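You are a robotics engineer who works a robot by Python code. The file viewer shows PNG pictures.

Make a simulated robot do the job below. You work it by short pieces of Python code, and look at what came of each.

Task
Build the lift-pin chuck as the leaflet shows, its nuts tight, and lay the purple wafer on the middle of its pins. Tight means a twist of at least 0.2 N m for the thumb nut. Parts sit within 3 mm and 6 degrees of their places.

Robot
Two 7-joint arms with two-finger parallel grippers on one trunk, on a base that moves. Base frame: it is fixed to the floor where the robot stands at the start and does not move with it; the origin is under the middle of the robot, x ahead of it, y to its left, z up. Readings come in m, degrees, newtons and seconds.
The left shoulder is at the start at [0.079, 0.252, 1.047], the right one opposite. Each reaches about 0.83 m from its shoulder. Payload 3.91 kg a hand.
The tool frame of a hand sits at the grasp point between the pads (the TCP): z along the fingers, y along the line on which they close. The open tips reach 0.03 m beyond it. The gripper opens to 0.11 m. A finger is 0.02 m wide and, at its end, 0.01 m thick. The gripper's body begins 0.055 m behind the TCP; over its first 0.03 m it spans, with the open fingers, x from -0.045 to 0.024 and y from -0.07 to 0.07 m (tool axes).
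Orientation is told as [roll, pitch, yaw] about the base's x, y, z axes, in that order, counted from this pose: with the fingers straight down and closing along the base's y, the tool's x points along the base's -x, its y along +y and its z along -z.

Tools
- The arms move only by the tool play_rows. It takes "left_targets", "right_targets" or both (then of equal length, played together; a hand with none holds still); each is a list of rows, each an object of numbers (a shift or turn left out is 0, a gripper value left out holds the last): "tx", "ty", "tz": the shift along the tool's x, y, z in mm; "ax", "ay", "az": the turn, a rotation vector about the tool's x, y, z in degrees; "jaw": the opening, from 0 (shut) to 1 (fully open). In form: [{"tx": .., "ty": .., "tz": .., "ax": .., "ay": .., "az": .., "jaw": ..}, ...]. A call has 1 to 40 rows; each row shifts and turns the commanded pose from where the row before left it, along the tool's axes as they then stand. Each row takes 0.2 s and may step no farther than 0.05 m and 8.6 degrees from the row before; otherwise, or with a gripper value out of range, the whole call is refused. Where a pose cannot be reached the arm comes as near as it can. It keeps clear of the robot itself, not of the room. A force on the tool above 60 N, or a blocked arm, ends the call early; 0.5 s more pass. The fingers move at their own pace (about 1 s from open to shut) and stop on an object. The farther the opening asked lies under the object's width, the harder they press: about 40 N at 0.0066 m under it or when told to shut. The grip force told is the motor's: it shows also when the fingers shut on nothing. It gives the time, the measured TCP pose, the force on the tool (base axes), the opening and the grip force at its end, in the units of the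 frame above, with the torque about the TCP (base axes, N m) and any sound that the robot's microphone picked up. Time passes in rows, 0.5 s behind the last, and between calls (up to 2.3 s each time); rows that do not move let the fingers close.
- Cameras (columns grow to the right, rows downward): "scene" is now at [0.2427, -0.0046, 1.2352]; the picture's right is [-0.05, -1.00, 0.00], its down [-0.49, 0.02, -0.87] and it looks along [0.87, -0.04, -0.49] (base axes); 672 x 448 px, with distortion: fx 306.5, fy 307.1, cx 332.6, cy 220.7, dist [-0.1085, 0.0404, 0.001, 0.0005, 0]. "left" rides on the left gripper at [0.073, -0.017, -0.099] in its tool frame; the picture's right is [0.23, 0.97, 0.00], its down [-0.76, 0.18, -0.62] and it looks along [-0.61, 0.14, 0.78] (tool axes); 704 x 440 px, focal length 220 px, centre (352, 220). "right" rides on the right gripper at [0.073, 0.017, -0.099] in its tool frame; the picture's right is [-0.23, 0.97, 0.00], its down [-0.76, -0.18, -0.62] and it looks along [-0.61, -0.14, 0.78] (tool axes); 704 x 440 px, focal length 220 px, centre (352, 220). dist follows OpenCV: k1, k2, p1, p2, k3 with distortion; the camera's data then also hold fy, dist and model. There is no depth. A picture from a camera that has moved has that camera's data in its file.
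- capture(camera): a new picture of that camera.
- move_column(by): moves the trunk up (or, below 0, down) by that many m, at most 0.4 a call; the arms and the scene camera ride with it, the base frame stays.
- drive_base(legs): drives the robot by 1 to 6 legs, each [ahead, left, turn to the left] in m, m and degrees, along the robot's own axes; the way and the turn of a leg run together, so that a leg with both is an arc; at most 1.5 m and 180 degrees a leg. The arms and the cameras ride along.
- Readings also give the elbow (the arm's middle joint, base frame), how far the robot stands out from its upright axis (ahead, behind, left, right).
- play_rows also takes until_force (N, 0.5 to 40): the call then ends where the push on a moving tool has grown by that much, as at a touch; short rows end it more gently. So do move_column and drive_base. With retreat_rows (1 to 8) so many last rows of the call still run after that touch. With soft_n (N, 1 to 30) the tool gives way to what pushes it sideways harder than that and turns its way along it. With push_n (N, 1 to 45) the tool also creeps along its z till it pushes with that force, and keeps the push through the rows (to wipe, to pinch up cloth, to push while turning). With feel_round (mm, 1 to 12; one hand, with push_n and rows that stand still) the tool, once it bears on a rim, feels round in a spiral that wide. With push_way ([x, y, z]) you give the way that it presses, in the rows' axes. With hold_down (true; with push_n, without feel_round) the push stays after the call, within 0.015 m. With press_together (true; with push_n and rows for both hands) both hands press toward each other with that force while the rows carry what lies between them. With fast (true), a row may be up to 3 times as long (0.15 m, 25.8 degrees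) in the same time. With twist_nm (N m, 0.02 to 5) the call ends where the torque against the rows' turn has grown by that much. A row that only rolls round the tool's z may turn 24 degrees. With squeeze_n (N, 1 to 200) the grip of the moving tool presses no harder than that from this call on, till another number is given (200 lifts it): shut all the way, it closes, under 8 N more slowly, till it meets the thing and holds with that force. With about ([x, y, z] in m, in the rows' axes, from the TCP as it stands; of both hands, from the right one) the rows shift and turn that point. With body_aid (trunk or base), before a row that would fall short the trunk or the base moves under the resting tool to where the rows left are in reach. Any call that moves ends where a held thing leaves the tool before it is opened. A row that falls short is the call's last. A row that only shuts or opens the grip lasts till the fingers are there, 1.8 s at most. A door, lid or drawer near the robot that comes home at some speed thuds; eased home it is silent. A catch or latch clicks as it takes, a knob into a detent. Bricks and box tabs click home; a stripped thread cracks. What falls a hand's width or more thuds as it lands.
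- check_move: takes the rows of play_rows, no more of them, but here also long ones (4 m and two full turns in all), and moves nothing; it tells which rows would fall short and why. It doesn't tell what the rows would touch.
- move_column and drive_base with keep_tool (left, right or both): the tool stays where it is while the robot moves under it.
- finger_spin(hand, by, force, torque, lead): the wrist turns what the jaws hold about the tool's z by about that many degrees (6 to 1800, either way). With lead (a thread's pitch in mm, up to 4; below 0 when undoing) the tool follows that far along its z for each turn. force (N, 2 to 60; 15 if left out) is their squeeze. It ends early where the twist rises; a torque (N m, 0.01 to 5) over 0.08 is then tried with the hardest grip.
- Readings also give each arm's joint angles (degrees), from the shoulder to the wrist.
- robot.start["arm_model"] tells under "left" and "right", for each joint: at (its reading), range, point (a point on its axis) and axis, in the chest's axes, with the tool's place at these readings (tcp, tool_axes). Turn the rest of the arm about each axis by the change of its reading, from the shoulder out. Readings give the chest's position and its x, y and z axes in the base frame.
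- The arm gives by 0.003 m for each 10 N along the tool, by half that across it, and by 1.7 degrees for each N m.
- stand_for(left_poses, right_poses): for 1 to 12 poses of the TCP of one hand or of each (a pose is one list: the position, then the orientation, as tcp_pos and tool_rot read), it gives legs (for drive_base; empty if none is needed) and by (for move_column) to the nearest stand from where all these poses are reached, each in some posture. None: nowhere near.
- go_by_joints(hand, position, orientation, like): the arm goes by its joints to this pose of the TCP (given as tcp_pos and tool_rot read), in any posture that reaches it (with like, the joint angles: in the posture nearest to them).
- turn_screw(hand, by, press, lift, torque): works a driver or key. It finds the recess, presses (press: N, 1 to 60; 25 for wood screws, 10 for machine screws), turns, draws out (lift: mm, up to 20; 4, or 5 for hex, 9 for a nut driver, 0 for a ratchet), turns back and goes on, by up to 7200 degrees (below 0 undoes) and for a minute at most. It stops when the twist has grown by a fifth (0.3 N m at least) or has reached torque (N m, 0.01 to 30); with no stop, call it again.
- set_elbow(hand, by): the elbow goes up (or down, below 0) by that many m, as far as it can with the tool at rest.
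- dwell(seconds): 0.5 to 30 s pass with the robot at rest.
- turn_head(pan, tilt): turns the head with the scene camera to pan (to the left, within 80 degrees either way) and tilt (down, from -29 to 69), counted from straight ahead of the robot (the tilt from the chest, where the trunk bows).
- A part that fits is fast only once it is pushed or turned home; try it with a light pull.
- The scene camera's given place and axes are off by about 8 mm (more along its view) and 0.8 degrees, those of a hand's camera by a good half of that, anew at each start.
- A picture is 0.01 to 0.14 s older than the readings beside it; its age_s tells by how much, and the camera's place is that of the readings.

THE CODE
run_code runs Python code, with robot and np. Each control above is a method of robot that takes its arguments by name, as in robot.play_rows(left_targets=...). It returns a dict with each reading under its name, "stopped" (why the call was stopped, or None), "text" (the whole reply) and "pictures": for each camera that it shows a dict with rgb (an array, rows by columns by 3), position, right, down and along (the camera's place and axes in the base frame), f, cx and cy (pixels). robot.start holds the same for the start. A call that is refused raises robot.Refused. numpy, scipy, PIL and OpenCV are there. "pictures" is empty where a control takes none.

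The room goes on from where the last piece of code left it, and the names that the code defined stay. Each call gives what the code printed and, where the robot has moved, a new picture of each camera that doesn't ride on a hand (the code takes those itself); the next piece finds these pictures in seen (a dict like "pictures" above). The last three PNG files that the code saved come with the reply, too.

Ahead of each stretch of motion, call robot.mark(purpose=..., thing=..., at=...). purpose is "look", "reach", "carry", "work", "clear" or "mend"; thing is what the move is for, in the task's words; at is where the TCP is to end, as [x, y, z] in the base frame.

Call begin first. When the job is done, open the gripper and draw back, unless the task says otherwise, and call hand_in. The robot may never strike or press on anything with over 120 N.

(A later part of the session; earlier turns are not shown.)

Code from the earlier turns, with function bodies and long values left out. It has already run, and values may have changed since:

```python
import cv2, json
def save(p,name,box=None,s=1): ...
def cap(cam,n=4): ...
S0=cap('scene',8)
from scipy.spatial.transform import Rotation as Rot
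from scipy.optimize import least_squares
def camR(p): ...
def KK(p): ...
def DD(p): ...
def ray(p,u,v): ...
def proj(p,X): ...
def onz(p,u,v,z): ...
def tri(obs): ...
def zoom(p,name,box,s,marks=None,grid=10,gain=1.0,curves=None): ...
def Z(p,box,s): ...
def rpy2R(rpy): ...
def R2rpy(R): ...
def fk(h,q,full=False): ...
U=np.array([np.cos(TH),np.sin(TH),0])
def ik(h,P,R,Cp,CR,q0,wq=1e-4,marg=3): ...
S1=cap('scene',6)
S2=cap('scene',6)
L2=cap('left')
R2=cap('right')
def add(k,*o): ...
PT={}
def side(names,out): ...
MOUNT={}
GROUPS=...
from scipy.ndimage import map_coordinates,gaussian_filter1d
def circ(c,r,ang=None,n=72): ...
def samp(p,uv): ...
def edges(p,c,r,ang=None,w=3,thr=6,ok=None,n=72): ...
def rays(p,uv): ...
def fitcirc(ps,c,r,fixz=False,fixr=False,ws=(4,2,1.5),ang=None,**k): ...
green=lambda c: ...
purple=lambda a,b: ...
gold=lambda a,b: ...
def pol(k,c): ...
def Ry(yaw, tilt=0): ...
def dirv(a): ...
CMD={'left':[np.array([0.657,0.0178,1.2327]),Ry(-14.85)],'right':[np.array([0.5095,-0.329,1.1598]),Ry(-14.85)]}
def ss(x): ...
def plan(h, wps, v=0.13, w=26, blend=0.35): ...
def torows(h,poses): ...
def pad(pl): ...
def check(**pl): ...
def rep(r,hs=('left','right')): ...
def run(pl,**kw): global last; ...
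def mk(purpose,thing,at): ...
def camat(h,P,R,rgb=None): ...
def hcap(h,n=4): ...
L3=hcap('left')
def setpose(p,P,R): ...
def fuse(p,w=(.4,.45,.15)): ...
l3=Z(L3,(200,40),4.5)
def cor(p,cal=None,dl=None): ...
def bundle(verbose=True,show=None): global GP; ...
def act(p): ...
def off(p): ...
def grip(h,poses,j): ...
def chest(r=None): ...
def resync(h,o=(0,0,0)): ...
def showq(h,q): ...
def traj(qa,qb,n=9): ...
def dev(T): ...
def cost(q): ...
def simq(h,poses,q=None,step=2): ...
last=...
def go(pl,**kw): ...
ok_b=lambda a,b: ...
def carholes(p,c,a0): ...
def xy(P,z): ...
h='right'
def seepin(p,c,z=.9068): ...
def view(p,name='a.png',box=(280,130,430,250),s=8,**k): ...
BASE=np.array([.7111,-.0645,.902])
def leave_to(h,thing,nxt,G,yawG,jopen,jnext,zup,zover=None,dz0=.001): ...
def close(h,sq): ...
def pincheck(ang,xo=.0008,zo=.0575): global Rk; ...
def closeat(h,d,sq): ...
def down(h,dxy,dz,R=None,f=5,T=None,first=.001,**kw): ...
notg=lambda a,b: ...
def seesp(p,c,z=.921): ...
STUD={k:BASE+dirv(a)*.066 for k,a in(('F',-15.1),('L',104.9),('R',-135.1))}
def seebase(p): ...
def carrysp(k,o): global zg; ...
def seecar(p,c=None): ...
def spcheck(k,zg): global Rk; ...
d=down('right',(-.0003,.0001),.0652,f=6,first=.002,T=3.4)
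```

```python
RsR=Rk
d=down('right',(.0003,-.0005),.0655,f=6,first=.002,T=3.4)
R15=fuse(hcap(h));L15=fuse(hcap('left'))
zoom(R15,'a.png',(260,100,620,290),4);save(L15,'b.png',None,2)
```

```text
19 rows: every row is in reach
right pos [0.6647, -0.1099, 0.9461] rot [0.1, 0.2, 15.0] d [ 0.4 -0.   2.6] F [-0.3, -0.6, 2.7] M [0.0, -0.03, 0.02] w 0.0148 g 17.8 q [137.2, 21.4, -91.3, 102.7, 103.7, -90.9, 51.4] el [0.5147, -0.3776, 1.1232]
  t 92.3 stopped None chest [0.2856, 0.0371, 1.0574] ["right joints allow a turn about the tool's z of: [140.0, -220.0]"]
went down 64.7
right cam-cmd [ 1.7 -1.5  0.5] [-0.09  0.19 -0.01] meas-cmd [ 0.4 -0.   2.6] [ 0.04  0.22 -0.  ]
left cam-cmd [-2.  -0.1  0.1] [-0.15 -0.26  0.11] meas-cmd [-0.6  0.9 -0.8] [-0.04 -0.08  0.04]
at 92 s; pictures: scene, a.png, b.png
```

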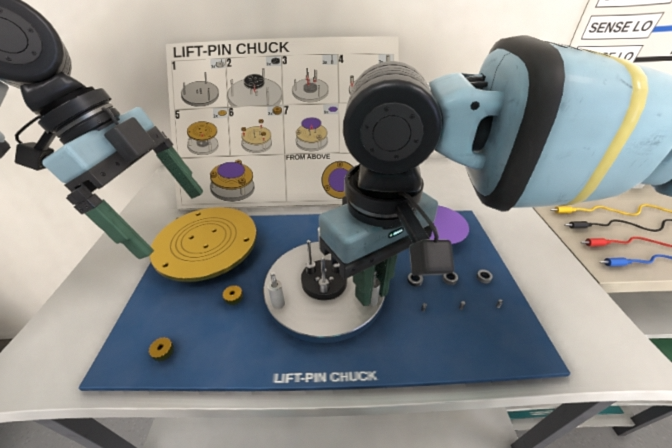

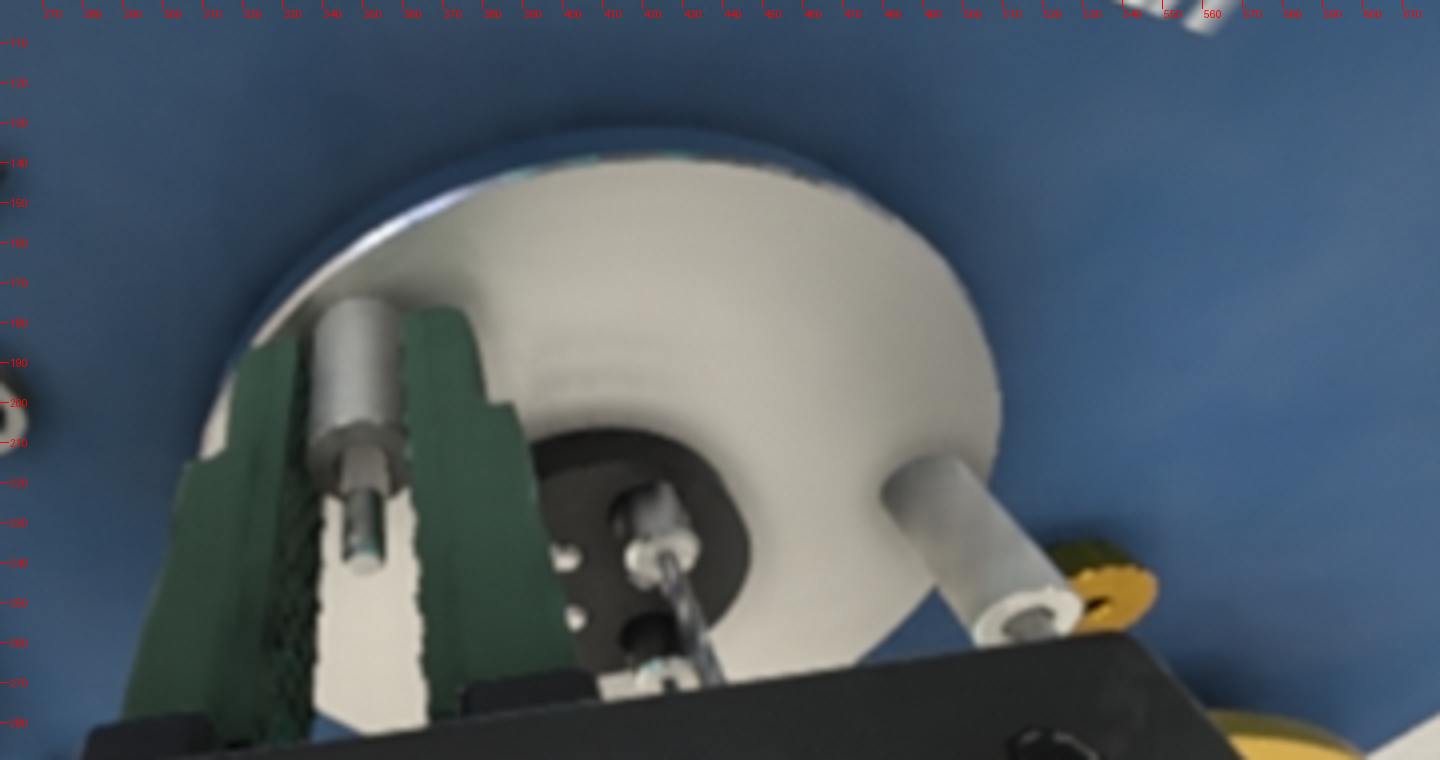

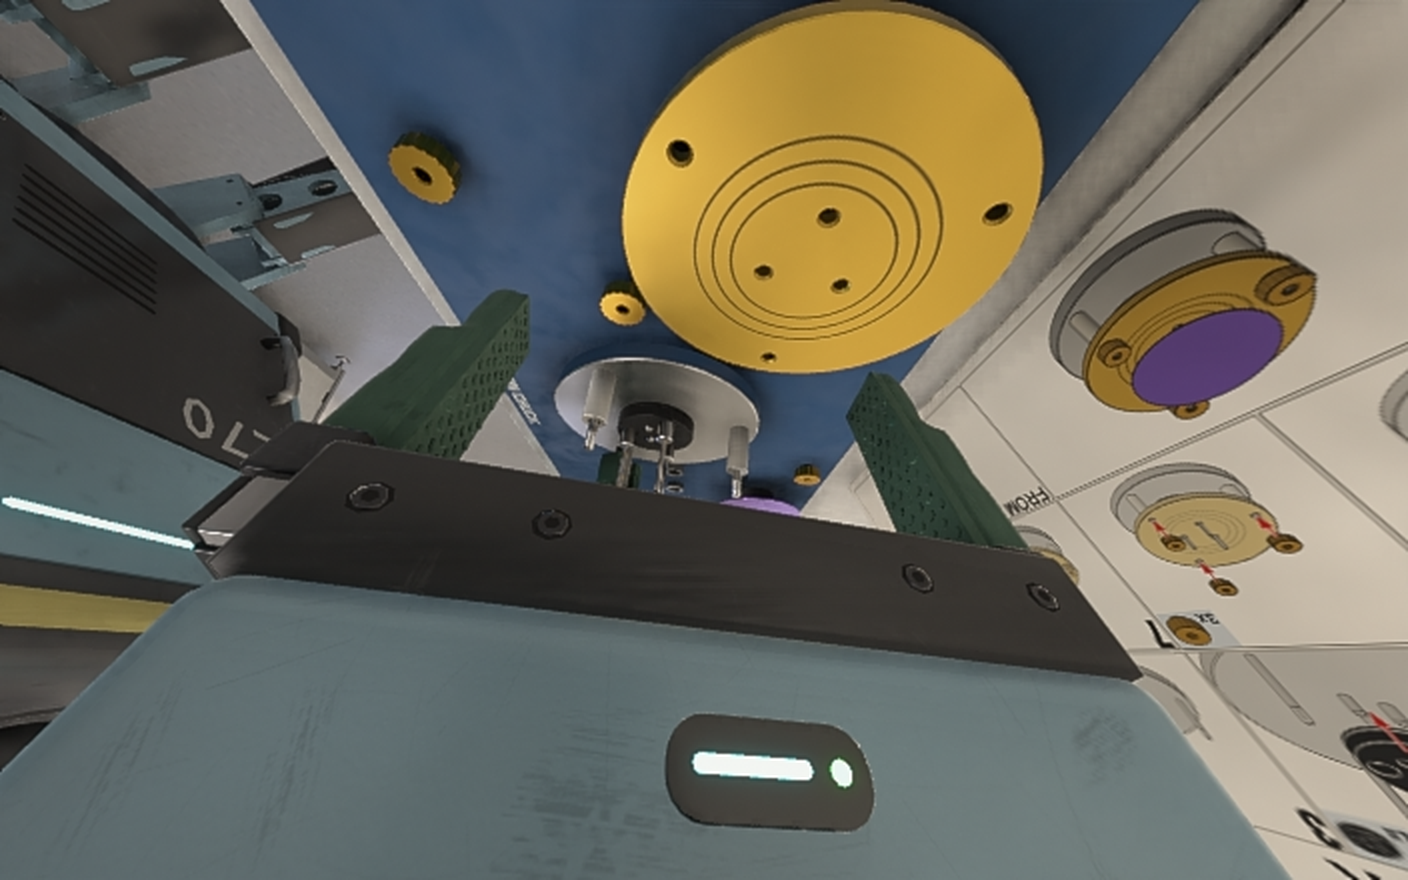

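```python
for k,a,b in(('BL',(177,208),(263.5,195.5)),('BR',(398,202.5),(427,210)),('TL',(166,43.5),(275,84.5)),('TR',(397.5,36.5),(437.5,87.5))):
    X=tri([(cor(S2),*a),(cor(S0),*b)]);print(k,X,X[0]@U)
V=[cor(p) for p in(S1,S2,L2,R2,L3)]
print(fitcirc(V,[.8293,.0892,.918],.078,ws=(2,1.5),ok=gold))
PLT=np.mean([PT[k] for k in GROUPS[4]],0);print(PLT,[pol(k,PLT) for k in GROUPS[4]])
for k,r in(('plL',.004),('plF',.004),('piL',.0035)):print(fitcirc([cor(L3)],PT[k],r,fixz=True,ws=(2,1.5)))
WJ=.092;TI=12
def hpose(hh,C,th,extra=0,zc=.021):
    d=dirv(th+(180 if hh=='right' else 0));R=Ry(th-(0 if hh=='right' else 180),TI)
    return np.array(C)+d*(np.sqrt(.078**2-(WJ/2)**2)+extra)-[0,0,.007]-R@[-.0097,0,zc],R
for hh in('right','left'):
    P,R=hpose(hh,PLT,75,.008);T=P+np.array([[x,s*y,.03] for x in(-.01,0,.01) for y in(WJ/2,WJ/2+.011) for s in(-1,1)])@R.T
    print(hh,P,'tip z',T[:,2].min(),'nutB',np.linalg.norm((T-PT['nutB'])[:,:2],axis=1).min()-.0123,'base',np.linalg.norm((T-BASE)[:,:2],axis=1).min()-.08,'u',(T@U).max())
P=CMD['right'][0]
PR,RR=hpose('right',PLT,75,.008);PL,RL=hpose('left',PLT,75,.008)
wR=[dict(P=xy(P,1.02),T=.9),dict(P=xy(PR,1.02),R=RR,jaw=WJ,T=2.3,blend=.3),dict(P=PR,T=1.4,blend=.25)]
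wL=[dict(T=1.2),dict(P=xy(PL,1.0),R=RL,jaw=WJ,T=1.7,blend=0),dict(P=PL,T=1.4,blend=.25)]
def more(hh): return [dict(zip('PR',hpose(hh,C,t))) for C,t in((PLT,75),(xy(PLT,.998),75),(xy(BASE,.998),49.9),(xy(BASE,.946),49.9))]
pR=plan('right',wR+more('right'));pL=plan('left',wL+more('left'))
n=max(len(pR),len(pL));pp=pad(dict(right=pR,left=pL));check(right=pp['right'][1::2],left=pp['left'][1::2])
for hh,img,nm in(('right',R2,'a.png'),('left',L2,'b.png')):
    C=xy(BASE,.977);P,R=hpose(hh,C,49.9);c=camat(hh,P,R,(img['rgb']*.3+170).astype(np.uint8))
    cs=[circ(C,.078,n=200),circ(BASE,.08,n=100)]+[circ(xy(s,z),r,n=20) for s in STUD.values() for z,r in((.977,.004),(.957,.003),(.938,.008),(.902,.008))]+[circ(C+dirv(a)*.02,.003,n=20) for a in(45,165,-75)]+[P+np.array([[x,s*y,z] for z in np.arange(.03,-.05,-.002)])@R.T for x,y in((-.01,WJ/2),(.01,WJ/2),(.01,WJ/2+.014)) for s in(-1,1)]
    zoom(c,nm,(180,80,540,300),3,curves=[proj(c,x) for x in cs],grid=20)
```

```text
BL (array([0.9706, 0.1521, 0.8875]), [array([0., 0.]), array([-0., -0.])]) 0.9001976261355176
BR (array([ 0.8653, -0.2484,  0.8862]), [array([ 0.2, -0.2]), array([-0.2,  0.1])]) 0.8999898920343355
TL (array([1.1402, 0.1176, 1.1408]), [array([-0.2, -0.4]), array([0.1, 0.3])]) 1.0730613809435425
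TR (array([ 1.0121, -0.2884,  1.1425]), [array([ 0.1, -0.4]), array([-0.1,  0.3])]) 1.052190144798816
(array([0.8295, 0.089 , 0.9179, 0.0779]), [67, 69, 70, 48, 72], 0.34)
[0.8295 0.0894 0.9182] [('plF', np.float64(66.1), np.float64(10.0)), ('plL', np.float64(65.9), np.float64(130.2)), ('plR', np.float64(65.8), np.float64(-110.0)), ('piN', np.float64(20.0), np.float64(-169.9)), ('piL', np.float64(20.0), np.float64(70.1)), ('piR', np.float64(20.0), np.float64(-50.1))]
(array([0.7869, 0.1396, 0.9181, 0.0045]), [72], 0.07)
(array([0.8947, 0.1006, 0.9183, 0.0045]), [64], 0.09)
(array([0.8364, 0.1079, 0.9182, 0.0042]), [72], 0.08)
right [0.8076 0.0075 0.9298] tip z 0.8983306096814422 nutB 0.02064503571727143 base 0.012613830477872512 u 0.8363342954037563
left [0.8515 0.1714 0.9298] tip z 0.8983306096814422 nutB 0.11997329684735908 base 0.16877143011643764 u 0.8371574820082757
16 rows: every row is in reach
at 92 s; pictures: scene, a.png, b.png
```

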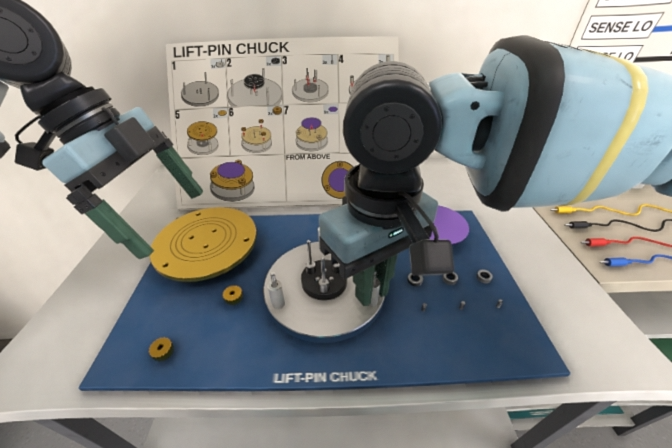

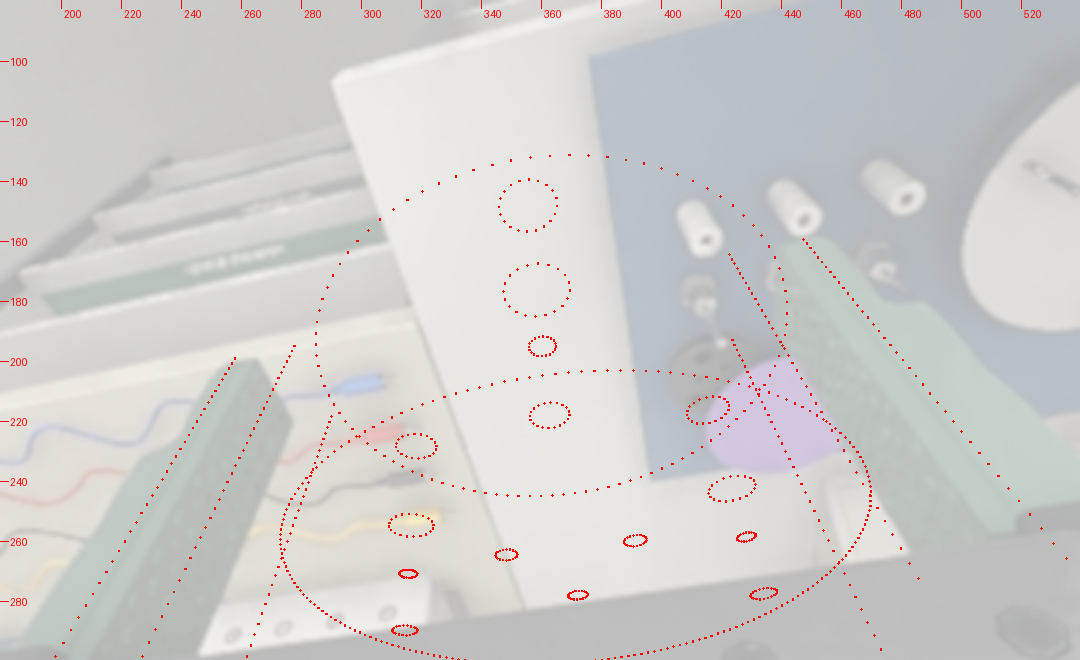

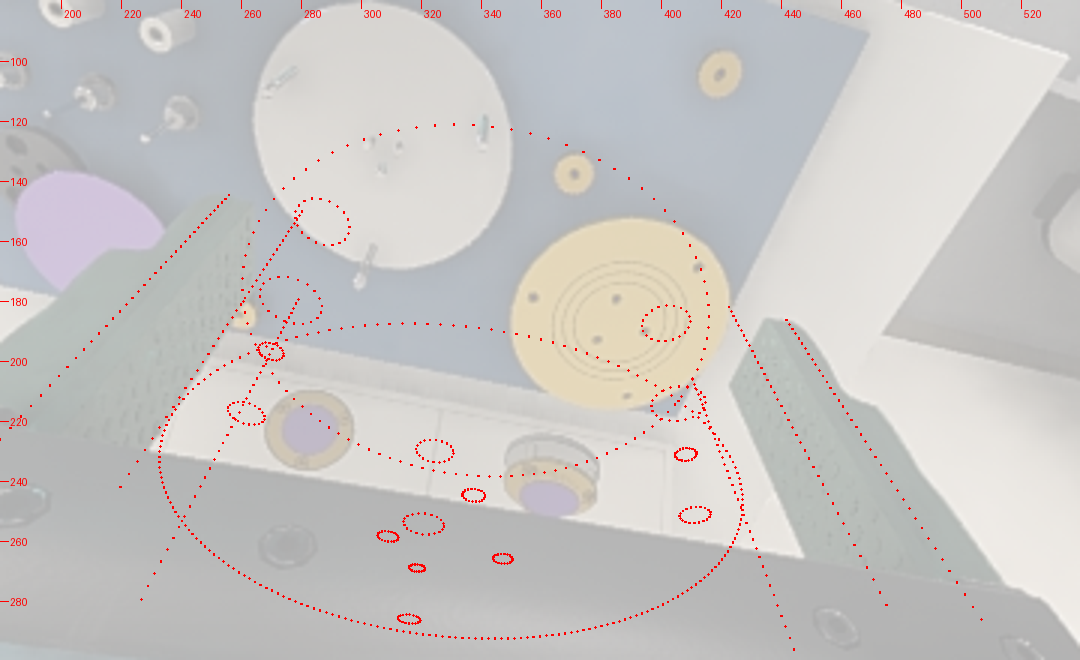

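```python
P=CMD['right'][0];mk('clear','white spacer',xy(P,1.02))
run({'right':[(P+[0,0,.002],CMD['right'][1],.028)]})
OFF={'right':np.array([.0003,-.0015,.0007]),'left':np.array([-.0003,.0005,-.0006])}
PR,RR=hpose('right',PLT,75,.007);PL,RL=hpose('left',PLT,75,.007);PR=PR-OFF['right'];PL=PL-OFF['left']
wR=[dict(P=xy(P,1.02),T=.9),dict(P=xy(PR,1.02),R=RR,jaw=WJ,T=2.3,blend=.3),dict(P=PR,T=1.5,blend=.2)]
wL=[dict(T=1.2),dict(P=xy(PL,1.0),R=RL,jaw=WJ,T=1.73,blend=0),dict(P=PL,T=1.5,blend=.2)]
mk('reach','gold top plate',PR)
go(dict(right=plan('right',wR),left=plan('left',wL)),squeeze_n=200)
R16=fuse(hcap('right'));L16=fuse(hcap('left'))
for p,n in((cor(R16),'a.png'),(cor(L16),'b.png')):
    zoom(p,n,(180,130,540,300),4,marks=proj(p,[PT[k] for k in GROUPS[4]+['nutB','nutA','matBL']]),curves=[proj(p,circ(PLT-[0,0,z],.078)) for z in(0,.008)])
save(R16,'c.png',None,2)
```

```text
right pos [0.6643, -0.11, 0.9469] rot [0.1, 0.2, 15.0] d [-0.  -0.1  1.4] F [-0.5, 0.1, -0.3] M [-0.01, 0.02, -0.01] w 0.0282 g 0.1 q [137.3, 21.4, -91.2, 102.7, 103.8, -91.0, 51.4] el [0.5147, -0.3776, 1.1232]
  t 92.9 stopped None chest [0.2858, 0.0371, 1.0573] ["right joints allow a turn about the tool's z of: [140.0, -220.0]"]
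21 rows: every row is in reach
right pos [0.8091, 0.0091, 0.9292] rot [0.0, -11.8, 74.7] d [ 1.6 -0.8  0.1] F [-0.4, 0.5, 0.3] M [0.0, 0.06, -0.02] w 0.0909 g 0.1 q [128.2, -5.8, -84.6, 56.4, 96.8, -86.3, -27.0] el [0.5685, -0.2352, 1.0755]
left pos [0.8516, 0.1705, 0.9295] rot [-0.2, -12.1, -105.0] d [ 0.1  0.6 -0.9] F [-0.5, 0.7, -0.4] M [0.0, -0.02, 0.03] w 0.0924 g 0.1 q [123.7, 48.2, -78.8, 87.5, 99.3, -94.0, -49.5] el [0.6609, 0.4342, 1.0526]
  t 97.5 stopped None chest [0.2859, 0.0371, 1.0571] ["left joints allow a turn about the tool's z of: [120.0, -220.0]", "right joints allow a turn about the tool's z of: [200.0, -140.0]"]
right cam-cmd [ 1.3 -0.7  0.4] [-0.3   0.07 -0.41] meas-cmd [ 1.6 -0.8  0.1] [-0.19  0.05 -0.3 ]
left cam-cmd [-0.5  0.2 -1.1] [-0.09  0.04 -0.04] meas-cmd [ 0.1  0.6 -0.9] [-0.05  0.21 -0.04]
at 97 s; pictures: scene, a.png, b.png, c.png
```

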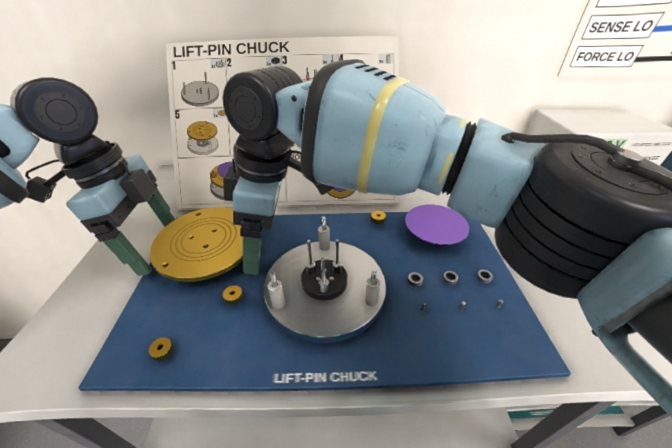

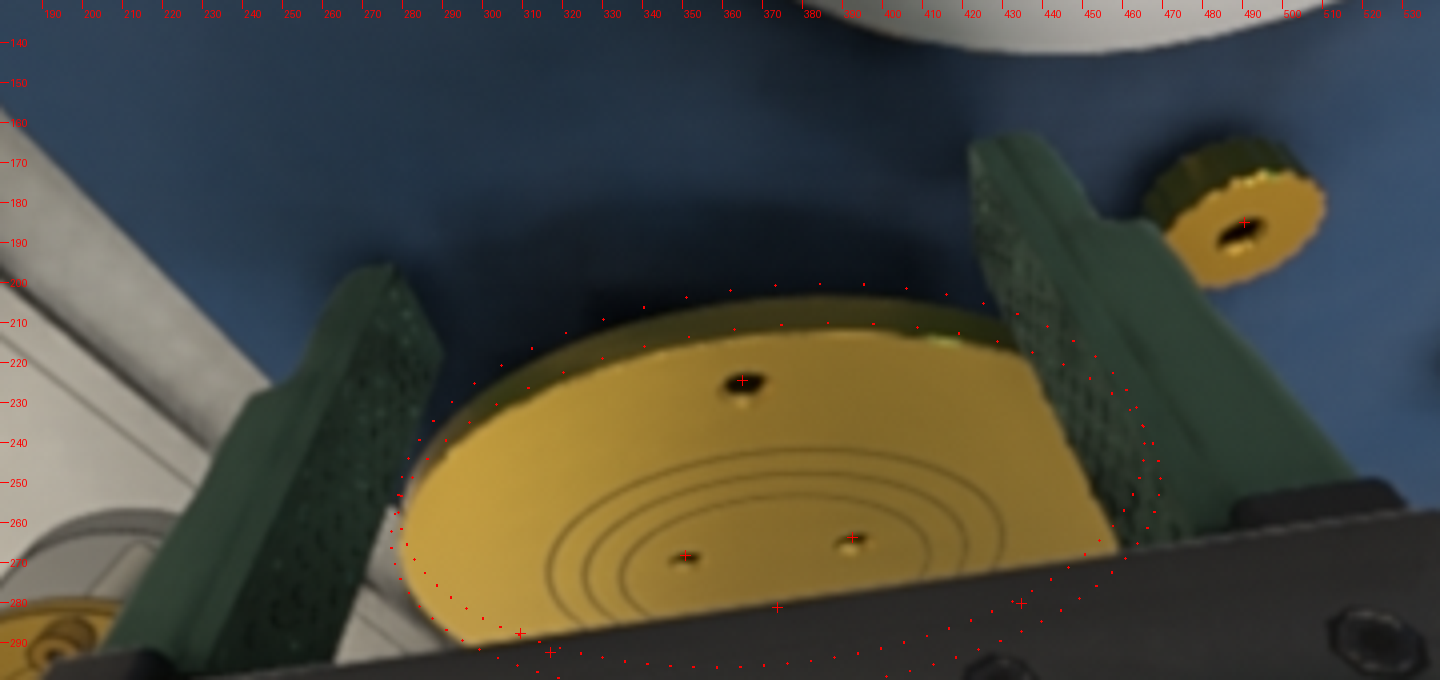

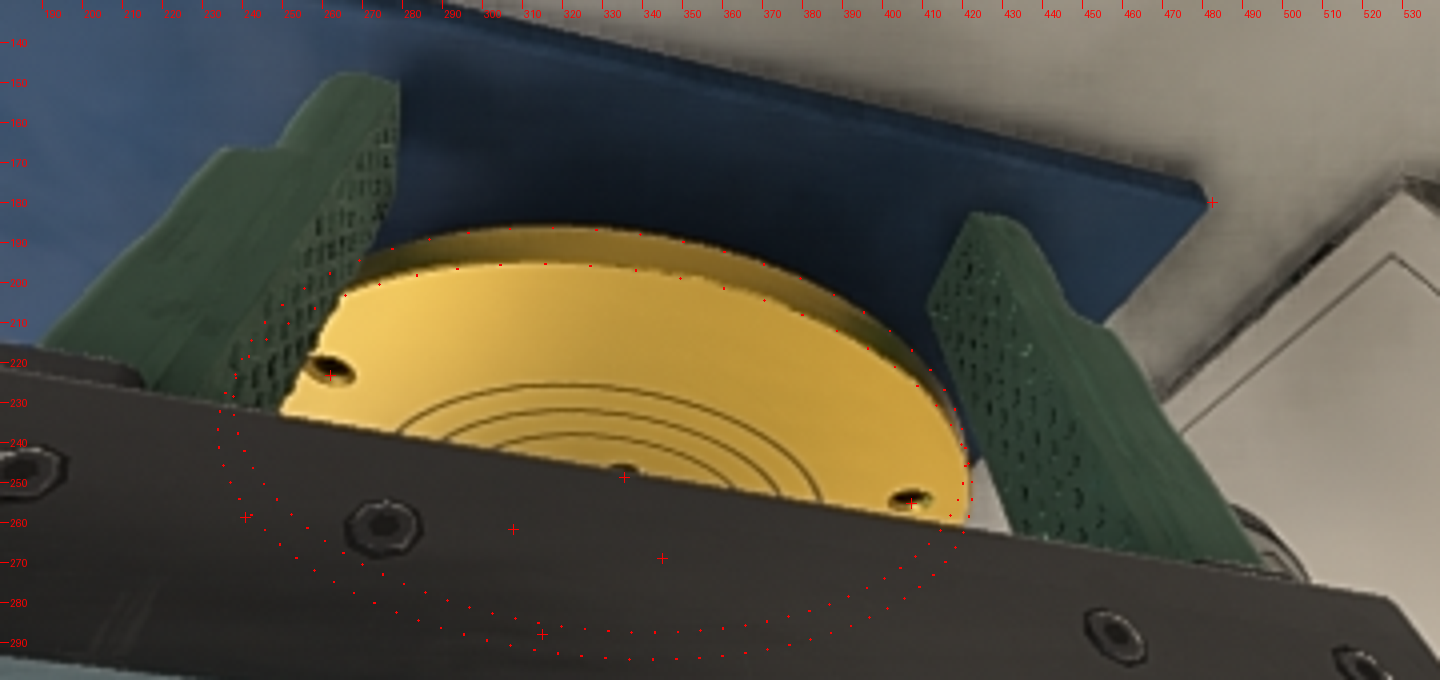

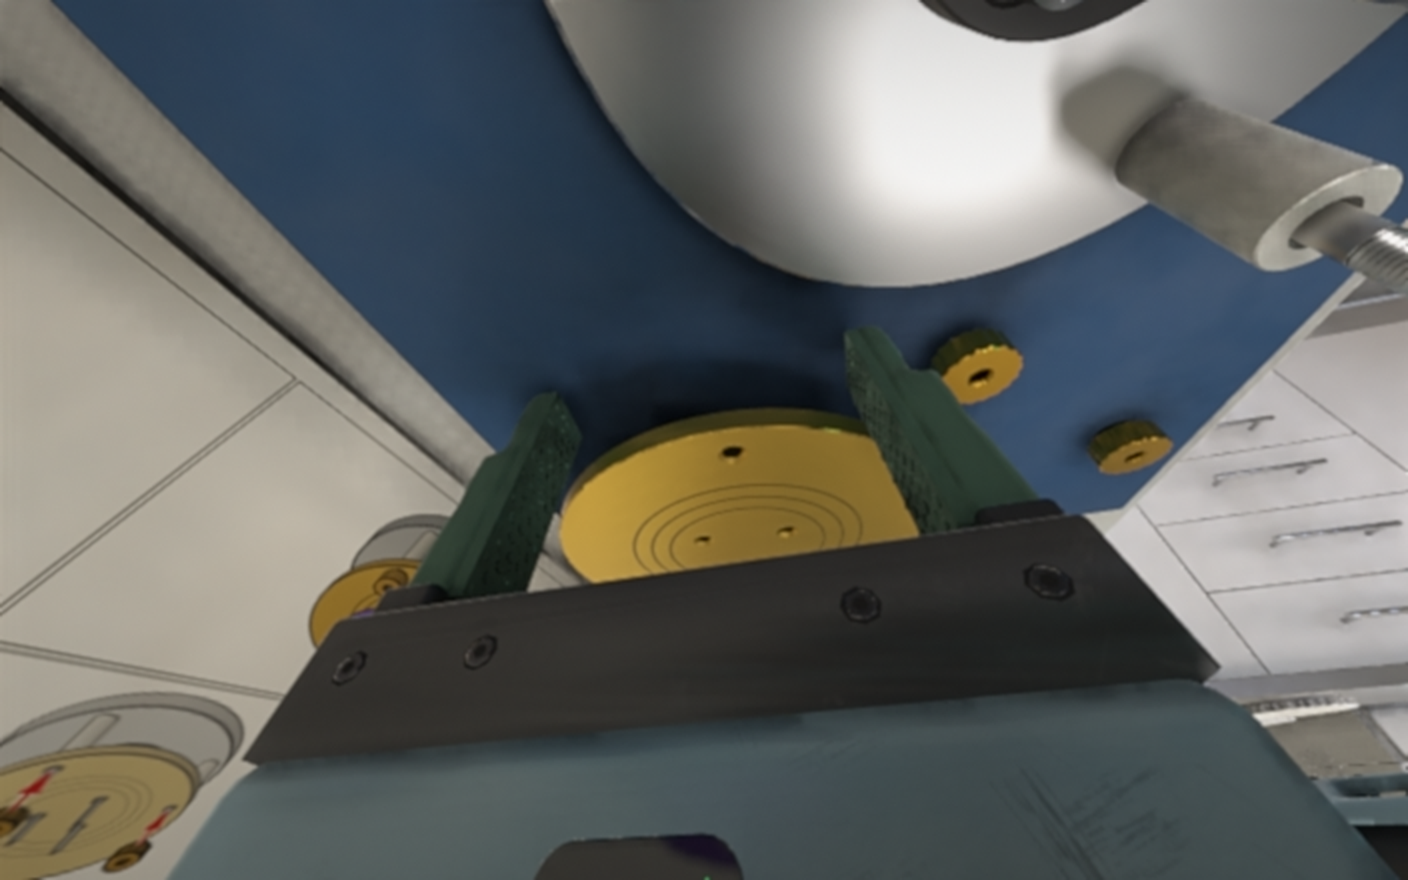

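```python
def toolmask(hh,w):
    m=cor(MOUNT[hh]);M=np.zeros((440,704),np.uint8)
    for s in(-1,1):
        uv=proj(m,[[x,s*y,z] for x in(-.0105,.0105) for y in(w/2-.001,w/2+.016) for z in(.031,-.055)]);cv2.fillConvexPoly(M,cv2.convexHull(uv.astype(np.int32)),1)
    ln=[(0,201),(704,298)] if hh=='left' else[(0,327),(704,235)]
    cv2.fillConvexPoly(M,np.array(ln+[(704,440),(0,440)],np.int32),1)
    return cv2.dilate(M,np.ones((5,5),np.uint8))
def pcirc(x,r,a,dz=0,c=(0,0)):
    a=np.radians(a);L=np.stack([c[0]+r*np.cos(a),c[1]+r*np.sin(a),0*a+dz],1)
    return x[:3]+(Rot.from_rotvec([x[3],x[4],0])*Rot.from_euler('z',x[5])).apply(L)
def track(p,x,r,dz,kind,w,c=(0,0),n=120):
    a=np.linspace(0,360,n,endpoint=False);X=pcirc(x,r,a,dz,c);uv=proj(p,X)
    t=proj(p,pcirc(x,r,a+1,dz,c))-proj(p,pcirc(x,r,a-1,dz,c));nn=np.stack([t[:,1],-t[:,0]],1);nn/=np.linalg.norm(nn,axis=1)[:,None]
    nn*=np.sign(np.sum(nn*(uv-uv.mean(0)),1))[:,None]
    s=np.arange(-w-2,w+2.01,.1);G=samp(p,uv[:,None]+s[None,:,None]*nn[:,None]);out=[]
    g=gaussian_filter1d(G[...,0],6,axis=1,order=2)*100 if kind=='ridge' else -gaussian_filter1d(G[...,0],5,axis=1,order=1)*10
    for i in range(n):
        j=20+np.argmax(g[i,20:-20]);q=uv[i]+s[j]*nn[i]
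        if j in(20,len(s)-21) or g[i,j]<4:continue
        if not(2<q[0]<p['rgb'].shape[1]-3 and 2<q[1]<p['rgb'].shape[0]-3):continue
        if p.get('mask') is not None and p['mask'][int(q[1]),int(q[0])]:continue
        isg=lambda c:c[0]>c[2]*1.5 and c[0]>70
        if not isg(G[i,j-18]) or green(G[i,j+18]) or (kind=='ridge' and not isg(G[i,j+18])):continue
        out.append((a[i],*q,*nn[i]))
    return np.array(out).reshape(-1,5)
GR=[.034,.04,.046]
def fitplate(ps,x,free=(0,1,2,3,4),ws=(2,1.2),holes=(),fitr=False):
    global GR
    x=np.array(x,float);free=list(free);rad=np.array(GR+[RIM])
    for w in ws:
        T=[(p,k,track(p,x,rad[k],0 if k<3 else -.0003,'ridge' if k<3 else 'edge',w)) for p in ps for k in range(4)];T=[t for t in T if len(t[2])]
        def f(y):
            xx=x.copy();xx[free]=y[:len(free)];rr=y[len(free):] if fitr else rad
            r=[np.sum((proj(p,pcirc(xx,rr[k],t[:,0],0 if k<3 else -.0003))-t[:,1:3])*t[:,3:],1) for p,k,t in T]
            r+=[(proj(p,pcirc(xx,R_,np.array([a])))[0]-[u,v])*2 for p,u,v,R_,a in holes]
            return np.concatenate(r)
        s=least_squares(f,np.r_[x[free],rad] if fitr else x[free],loss='cauchy',f_scale=.3,x_scale=.001);x[free]=s.x[:len(free)]
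        if fitr: rad=s.x[len(free):]
    print('plate',x[:3],np.round(np.degrees(x[3:]),2),[len(t[2]) for t in T],round(float(np.median(np.abs(s.fun))),2),rad if fitr else '');return x
RIM=.078
x0=np.r_[PLT,0,0,np.radians(10.05)]
p=cor(L3)
print([np.linalg.norm((onz(p,*l3(u,v)[1:],PLT[2])-PLT)[:2]) for u,v in((960,234),(970,184),(980,130))])
x=fitplate([p],x0,free=(0,1),ws=(3,1.5),fitr=True)
R16['mask']=toolmask('right',.091);L16['mask']=toolmask('left',.0924)
for q,dz in((R16,.001),(L16,0)):
    x=fitplate([cor(q)],x0+[0,0,dz,0,0,0],free=(0,1,2));Pa,Ra=act(q);P2,R2_=hpose(q['cam'],x[:3],75);print('to contact',(P2-Pa)@np.array([dirv(75),dirv(165),[0,0,1]]).T*1e3)
    fitplate([cor(q)],x)
```

```text
[np.float64(0.032836465509606096), np.float64(0.04039757841094769), np.float64(0.04784951048771965)]
plate [0.8296 0.089  0.9182] [ 0.    0.   10.05] [120, 120, 120, 120] 0.1 [0.033  0.0407 0.0482 0.0782]
plate [0.8294 0.0903 0.9194] [ 0.    0.   10.05] [15, 65, 2, 30] 0.2 
to contact [6.6655 0.7068 1.7401]
plate [0.8295 0.0919 0.919 ] [ 0.62 -0.37 10.05] [40, 65, 5, 38] 0.44 
plate [0.8294 0.0902 0.919 ] [ 0.    0.   10.05] [25, 23, 29] 0.31 
to contact [-6.1449  0.672   0.6988]
plate [0.828  0.0927 0.9198] [ 1.35  0.94 10.05] [26, 19, 30] 0.25
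at 97 s; pictures: none, as the robot has not moved
```

```python
GR=[.033,.0406,.0481];RIM=.078
E={}
for q,dz in((R16,.001),(L16,0)):
    x=fitplate([cor(q)],x0+[0,0,dz,0,0,0],free=(0,1,2));Pa,Ra=act(q);P2,R2_=hpose(q['cam'],x[:3],75);E[q['cam']]=P2-Pa;print('to contact',(P2-Pa)@np.array([dirv(75),dirv(165),[0,0,1]]).T*1e3)
assert all(.004<np.linalg.norm(e)<.011 for e in E.values())
mk('reach','gold top plate',CMD['right'][0]+E['right'])
go({hh:plan(hh,[dict(P=CMD[hh][0]+E[hh],T=.8)]) for hh in E})
def aboutpt():
    Pr=np.array(last['right_tcp_pos']);Pl=np.array(last['left_tcp_pos']);return (CMD['right'][1].T@((Pl-Pr)/2)).tolist()
def both(steps,F=20,**kw):
    # steps: (world shift, world rotation vector in rad) of the point between the hands
    global last
    ab=aboutpt();rows={}
    C0=(CMD['right'][0]+CMD['left'][0])/2;new={}
    for hh in('left','right'):
        P,R=CMD[hh];C=C0.copy();rows[hh]=[]
        for dp,rv in steps:
            rows[hh].append(dict(zip(('tx','ty','tz','ax','ay','az'),[round(float(v),4) for v in(*(R.T@dp*1e3),*np.degrees(R.T@rv))])))
            Q=Rot.from_rotvec(rv).as_matrix();P=C+dp+Q@(P-C);C=C+dp;R=Q@R
        new[hh]=[P,R]
    last=robot.play_rows(left_targets=rows['left'],right_targets=rows['right'],about=ab,press_together=True,push_n=F,**kw)
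    CMD.update(new);rep(last);print('mid',(np.array(last['right_tcp_pos'])+last['left_tcp_pos'])/2,'span',np.linalg.norm(np.array(last['right_tcp_pos'])-last['left_tcp_pos']))
both([(np.zeros(3),np.zeros(3))]*4)
```

```text
plate [0.8301 0.092  0.9185] [ 0.    0.   10.05] [67, 65, 65, 36] 0.11 
to contact [8.5479 0.4299 0.8766]
plate [0.8291 0.0889 0.9174] [ 0.    0.   10.05] [27, 35, 40, 30] 0.13 
to contact [-7.4427  0.6236 -0.8392]
4 rows: every row is in reach
right pos [0.8096, 0.0164, 0.9297] rot [0.0, -11.6, 74.8] d [ 0.3 -1.9 -0.2] F [-1.9, -3.4, -1.0] M [-0.06, 0.01, 0.06] w 0.091 g 0.6 q [128.4, -7.4, -84.4, 54.5, 96.7, -86.7, -27.3] el [0.5723, -0.2231, 1.0809]
left pos [0.8497, 0.1648, 0.9292] rot [-0.2, -12.0, -104.9] d [ 0.7  1.9 -0.3] F [0.8, 2.8, 0.4] M [0.04, 0.0, -0.01] w 0.0924 g 1.3 q [123.5, 47.8, -78.7, 88.0, 99.1, -93.8, -48.5] el [0.6609, 0.4345, 1.0527]
  t 98.5 stopped None chest [0.2858, 0.037, 1.0571] ["left joints allow a turn about the tool's z of: [120.0, -220.0]", "right joints allow a turn about the tool's z of: [200.0, -140.0]"]
left pos [0.8475, 0.1628, 0.9295] rot [-0.1, -11.2, -104.5] d [-1.5 -0.1 -0. ] F [5.5, 17.3, -0.6] M [0.31, -0.15, 0.0] w 0.0929 g 3.3 q [123.6, 47.5, -78.8, 88.2, 98.5, -94.1, -47.8] el [0.6632, 0.4311, 1.0528]
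right pos [0.81, 0.0158, 0.9305] rot [0.1, -11.0, 74.9] d [ 0.7 -2.5  0.6] F [-6.5, -18.8, 0.8] M [-0.31, 0.14, 0.26] w 0.0917 g 2.9 q [128.4, -8.1, -84.4, 53.1, 96.5, -87.4, -28.0] el [0.5687, -0.2203, 1.0783]
  t 99.5 stopped None chest [0.2855, 0.037, 1.0571] ['left_mean force: [3.94, 14.51, 0.41]', 'right_mean force: [-6.13, -15.67, 0.49]', "left joints allow a turn about the tool's z of: [120.0, -220.0]", "right joints allow a turn about the tool's z of: [200.0, -140.0]"]
mid [0.8288 0.0893 0.93  ] span 0.1517110740849197
at 100 s; pictures: scene
```

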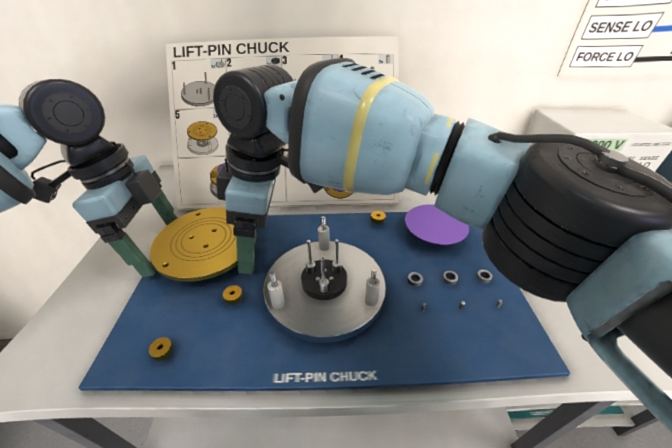

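```python
def steps(segs):
    # segs: (shift, turn about z in deg, start time, duration)
    t=max(a+b for _,_,a,b in segs);n=int(np.ceil(t/.2-1e-6));tt=np.linspace(0,t,n+1)
    P=sum(np.outer(ss((tt-a)/b),d) for d,_,a,b in segs);A=sum(np.outer(ss((tt-a)/b),np.radians([0,0,r] if np.isscalar(r) else r)) for _,r,a,b in segs)
    return list(zip(np.diff(P,axis=0),np.diff(A,axis=0)))
def hcap2():
    o=[]
    for hh in('right','left'):
        q=hcap(hh);fuse(q,(0,.75,.25));q['mask']=toolmask(hh,last[hh+'_gripper_width']);o.append(q)
    return o
R17,L17=hcap2()
xr=fitplate([cor(R17)],x0+[0,0,.001,0,0,0],free=(0,1,2));xl=fitplate([cor(L17)],x0,free=(0,1,2))
mk('carry','gold top plate',hpose('right',xy(BASE,.946),49.9)[0])
both(steps([([0,0,.08],0,0,1.8)]))
R18,L18=hcap2()
zoom(R18,'a.png',(180,130,540,300),4);zoom(L18,'b.png',(180,130,540,300),4)
```

```text
right cam-cmd [ 1.6 -2.5  0. ] [-0.98  0.39 -0.21] meas-cmd [ 0.7 -2.5  0.6] [-0.94  0.35 -0.08]
left cam-cmd [-0.2  1.7 -1.5] [ 0.71 -0.15  0.52] meas-cmd [-1.5 -0.1 -0. ] [ 0.8  -0.11  0.48]
plate [0.8303 0.0909 0.9185] [ 0.    0.   10.05] [75, 72, 71, 29] 0.1 
plate [0.8286 0.0882 0.9179] [ 0.    0.   10.05] [33, 38, 42, 23] 0.12 
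left pos [0.8493, 0.1633, 1.0068] rot [-0.1, -11.1, -104.3] d [ 0.3  0.4 -2.7] F [7.3, 19.8, -2.3] M [0.37, -0.16, 0.03] w 0.0935 g 4.4 q [130.2, 44.5, -74.9, 83.3, 101.6, -103.1, -47.0] el [0.6706, 0.4178, 1.0873]
right pos [0.8115, 0.017, 1.009] rot [0.2, -10.9, 74.9] d [ 2.2 -1.3 -0.9] F [-6.9, -19.5, -1.3] M [-0.4, 0.18, 0.28] w 0.0918 g 2.9 q [135.3, -11.5, -79.1, 45.0, 98.4, -95.1, -30.9] el [0.5648, -0.1968, 1.1197]
  t 101.6 stopped None chest [0.286, 0.0371, 1.0571] ["left joints allow a turn about the tool's z of: [120.0, -220.0]", "right joints allow a turn about the tool's z of: [100.0, -140.0]"]
mid [0.8304 0.0902 1.0079] span 0.1511203824770173
right cam-cmd [ 4.1 -1.8 -1.1] [-1.11  0.5  -0.23] meas-cmd [ 2.2 -1.3 -0.9] [-1.01  0.47 -0.06]
left cam-cmd [-0.4  1.3 -3.3] [ 0.78 -0.26  0.85] meas-cmd [ 0.3  0.4 -2.7] [ 0.9  -0.13  0.68]
at 102 s; pictures: scene, a.png, b.png
```

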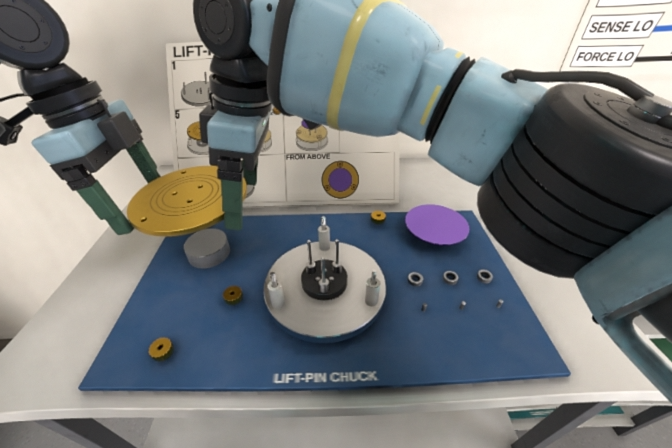

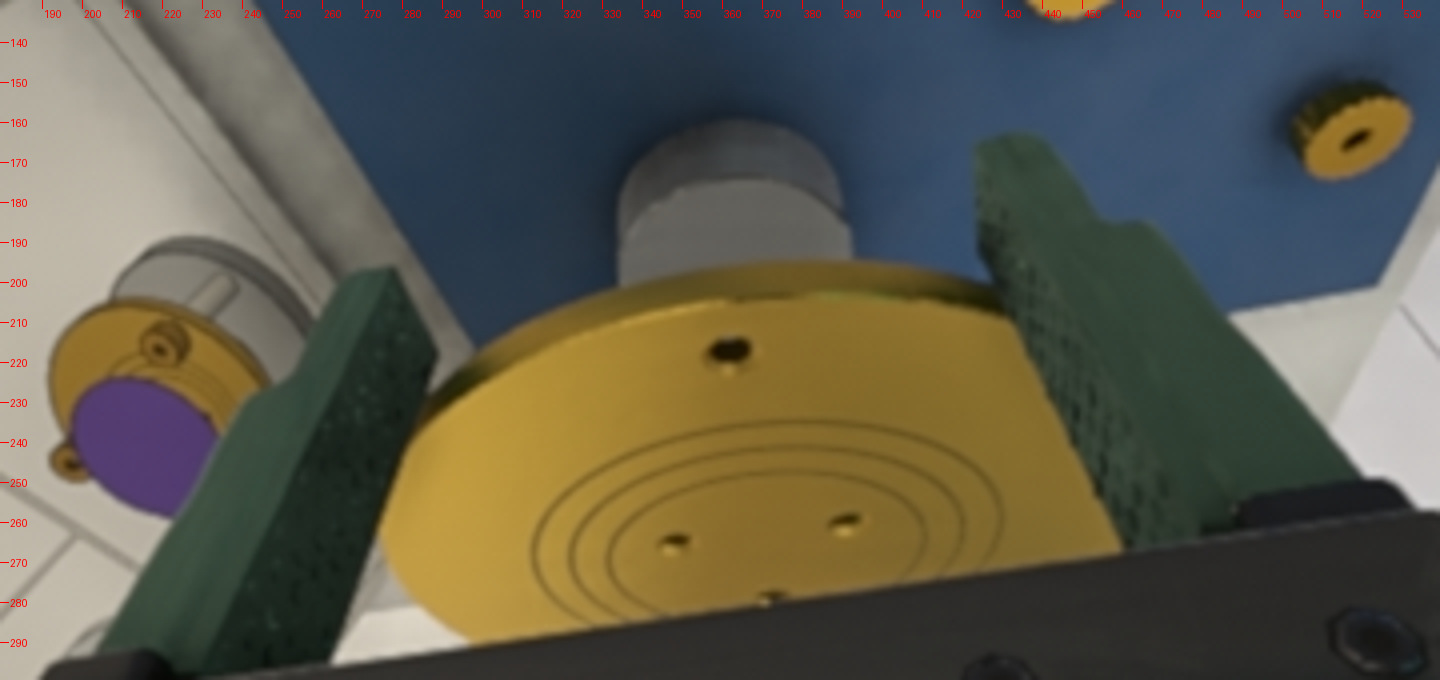

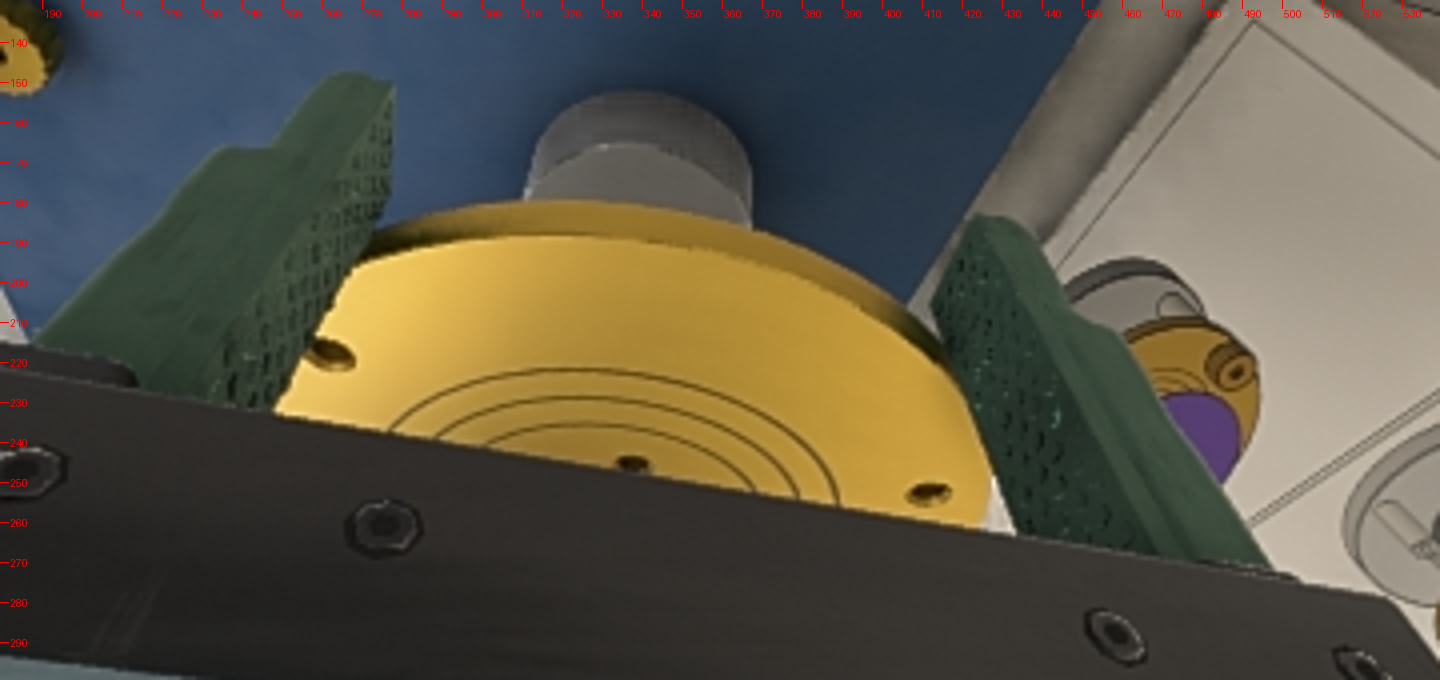

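```python
both(steps([([-.1197,-.1544,0],-25.15,0,2.8),([0,0,-.0175],0,2.5,.9)]))
R19,L19=hcap2();S19=cap('scene')
x1=np.r_[BASE[:2],.978,0,0,np.radians(-15.1)]
for q,n in((R19,'a.png'),(L19,'b.png')):
    p=cor(q);x=fitplate([p],x1,free=(0,1,2),ws=(2.5,1.5,1.2));b=seebase(p);print('base',b)
    zoom(p,n,(220,110,490,290),5.4,marks=proj(p,np.r_[pcirc(x,.066,np.array([0,120,240])),pcirc(x,.02,np.array([60,180,300])),[xy(s,.957) for s in STUD.values()]]),curves=[proj(p,circ(b[0][:3],b[0][3]))])
zoom(S19,'c.png',(220,160,430,330),6)
```

```text
left pos [0.7562, -0.0029, 0.9965] rot [0.7, -11.0, -129.1] d [-2.   3.9  4.5] F [15.8, 12.9, 6.0] M [0.16, -0.41, 0.36] w 0.0939 g 6.5 q [127.3, 25.0, -72.4, 89.3, 101.7, -101.4, -46.6] el [0.6994, 0.3081, 1.0759]
right pos [0.6582, -0.1221, 0.9931] rot [0.3, -10.8, 50.4] d [-2.6 -1.3  0.7] F [-14.0, -11.7, 1.7] M [-0.26, 0.44, 0.24] w 0.0919 g 3.1 q [130.1, 27.5, -74.5, 108.3, 98.9, -95.4, 17.4] el [0.4995, -0.4157, 1.0922]
  t 105.5 stopped None chest [0.2856, 0.0373, 1.0571] ["left joints allow a turn about the tool's z of: [120.0, -240.0]", "right joints allow a turn about the tool's z of: [170.0, -190.0]"]
mid [ 0.7072 -0.0625  0.9948] span 0.1543508989283833
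right cam-cmd [-1.  -1.6  2. ] [-0.86  0.96  0.51] meas-cmd [-2.6 -1.3  0.7] [-0.73  1.    0.61]
left cam-cmd [-2.2  4.5  2. ] [ 0.22 -1.3   1.29] meas-cmd [-2.   3.9  4.5] [ 0.33 -1.17  1.19]
plate [ 0.7113 -0.0644  0.9788] [  0.    0.  -15.1] [24, 39, 25] 0.34 
base (array([ 0.7116, -0.0638,  0.9012,  0.0793]), [48], 0.08)
plate [ 0.7071 -0.0641  0.9763] [  0.    0.  -15.1] [47, 50, 52, 24] 0.21 
base (array([ 0.7106, -0.066 ,  0.9012,  0.08  ]), [42], 0.09)
at 106 s; pictures: scene, a.png, b.png, c.png
```

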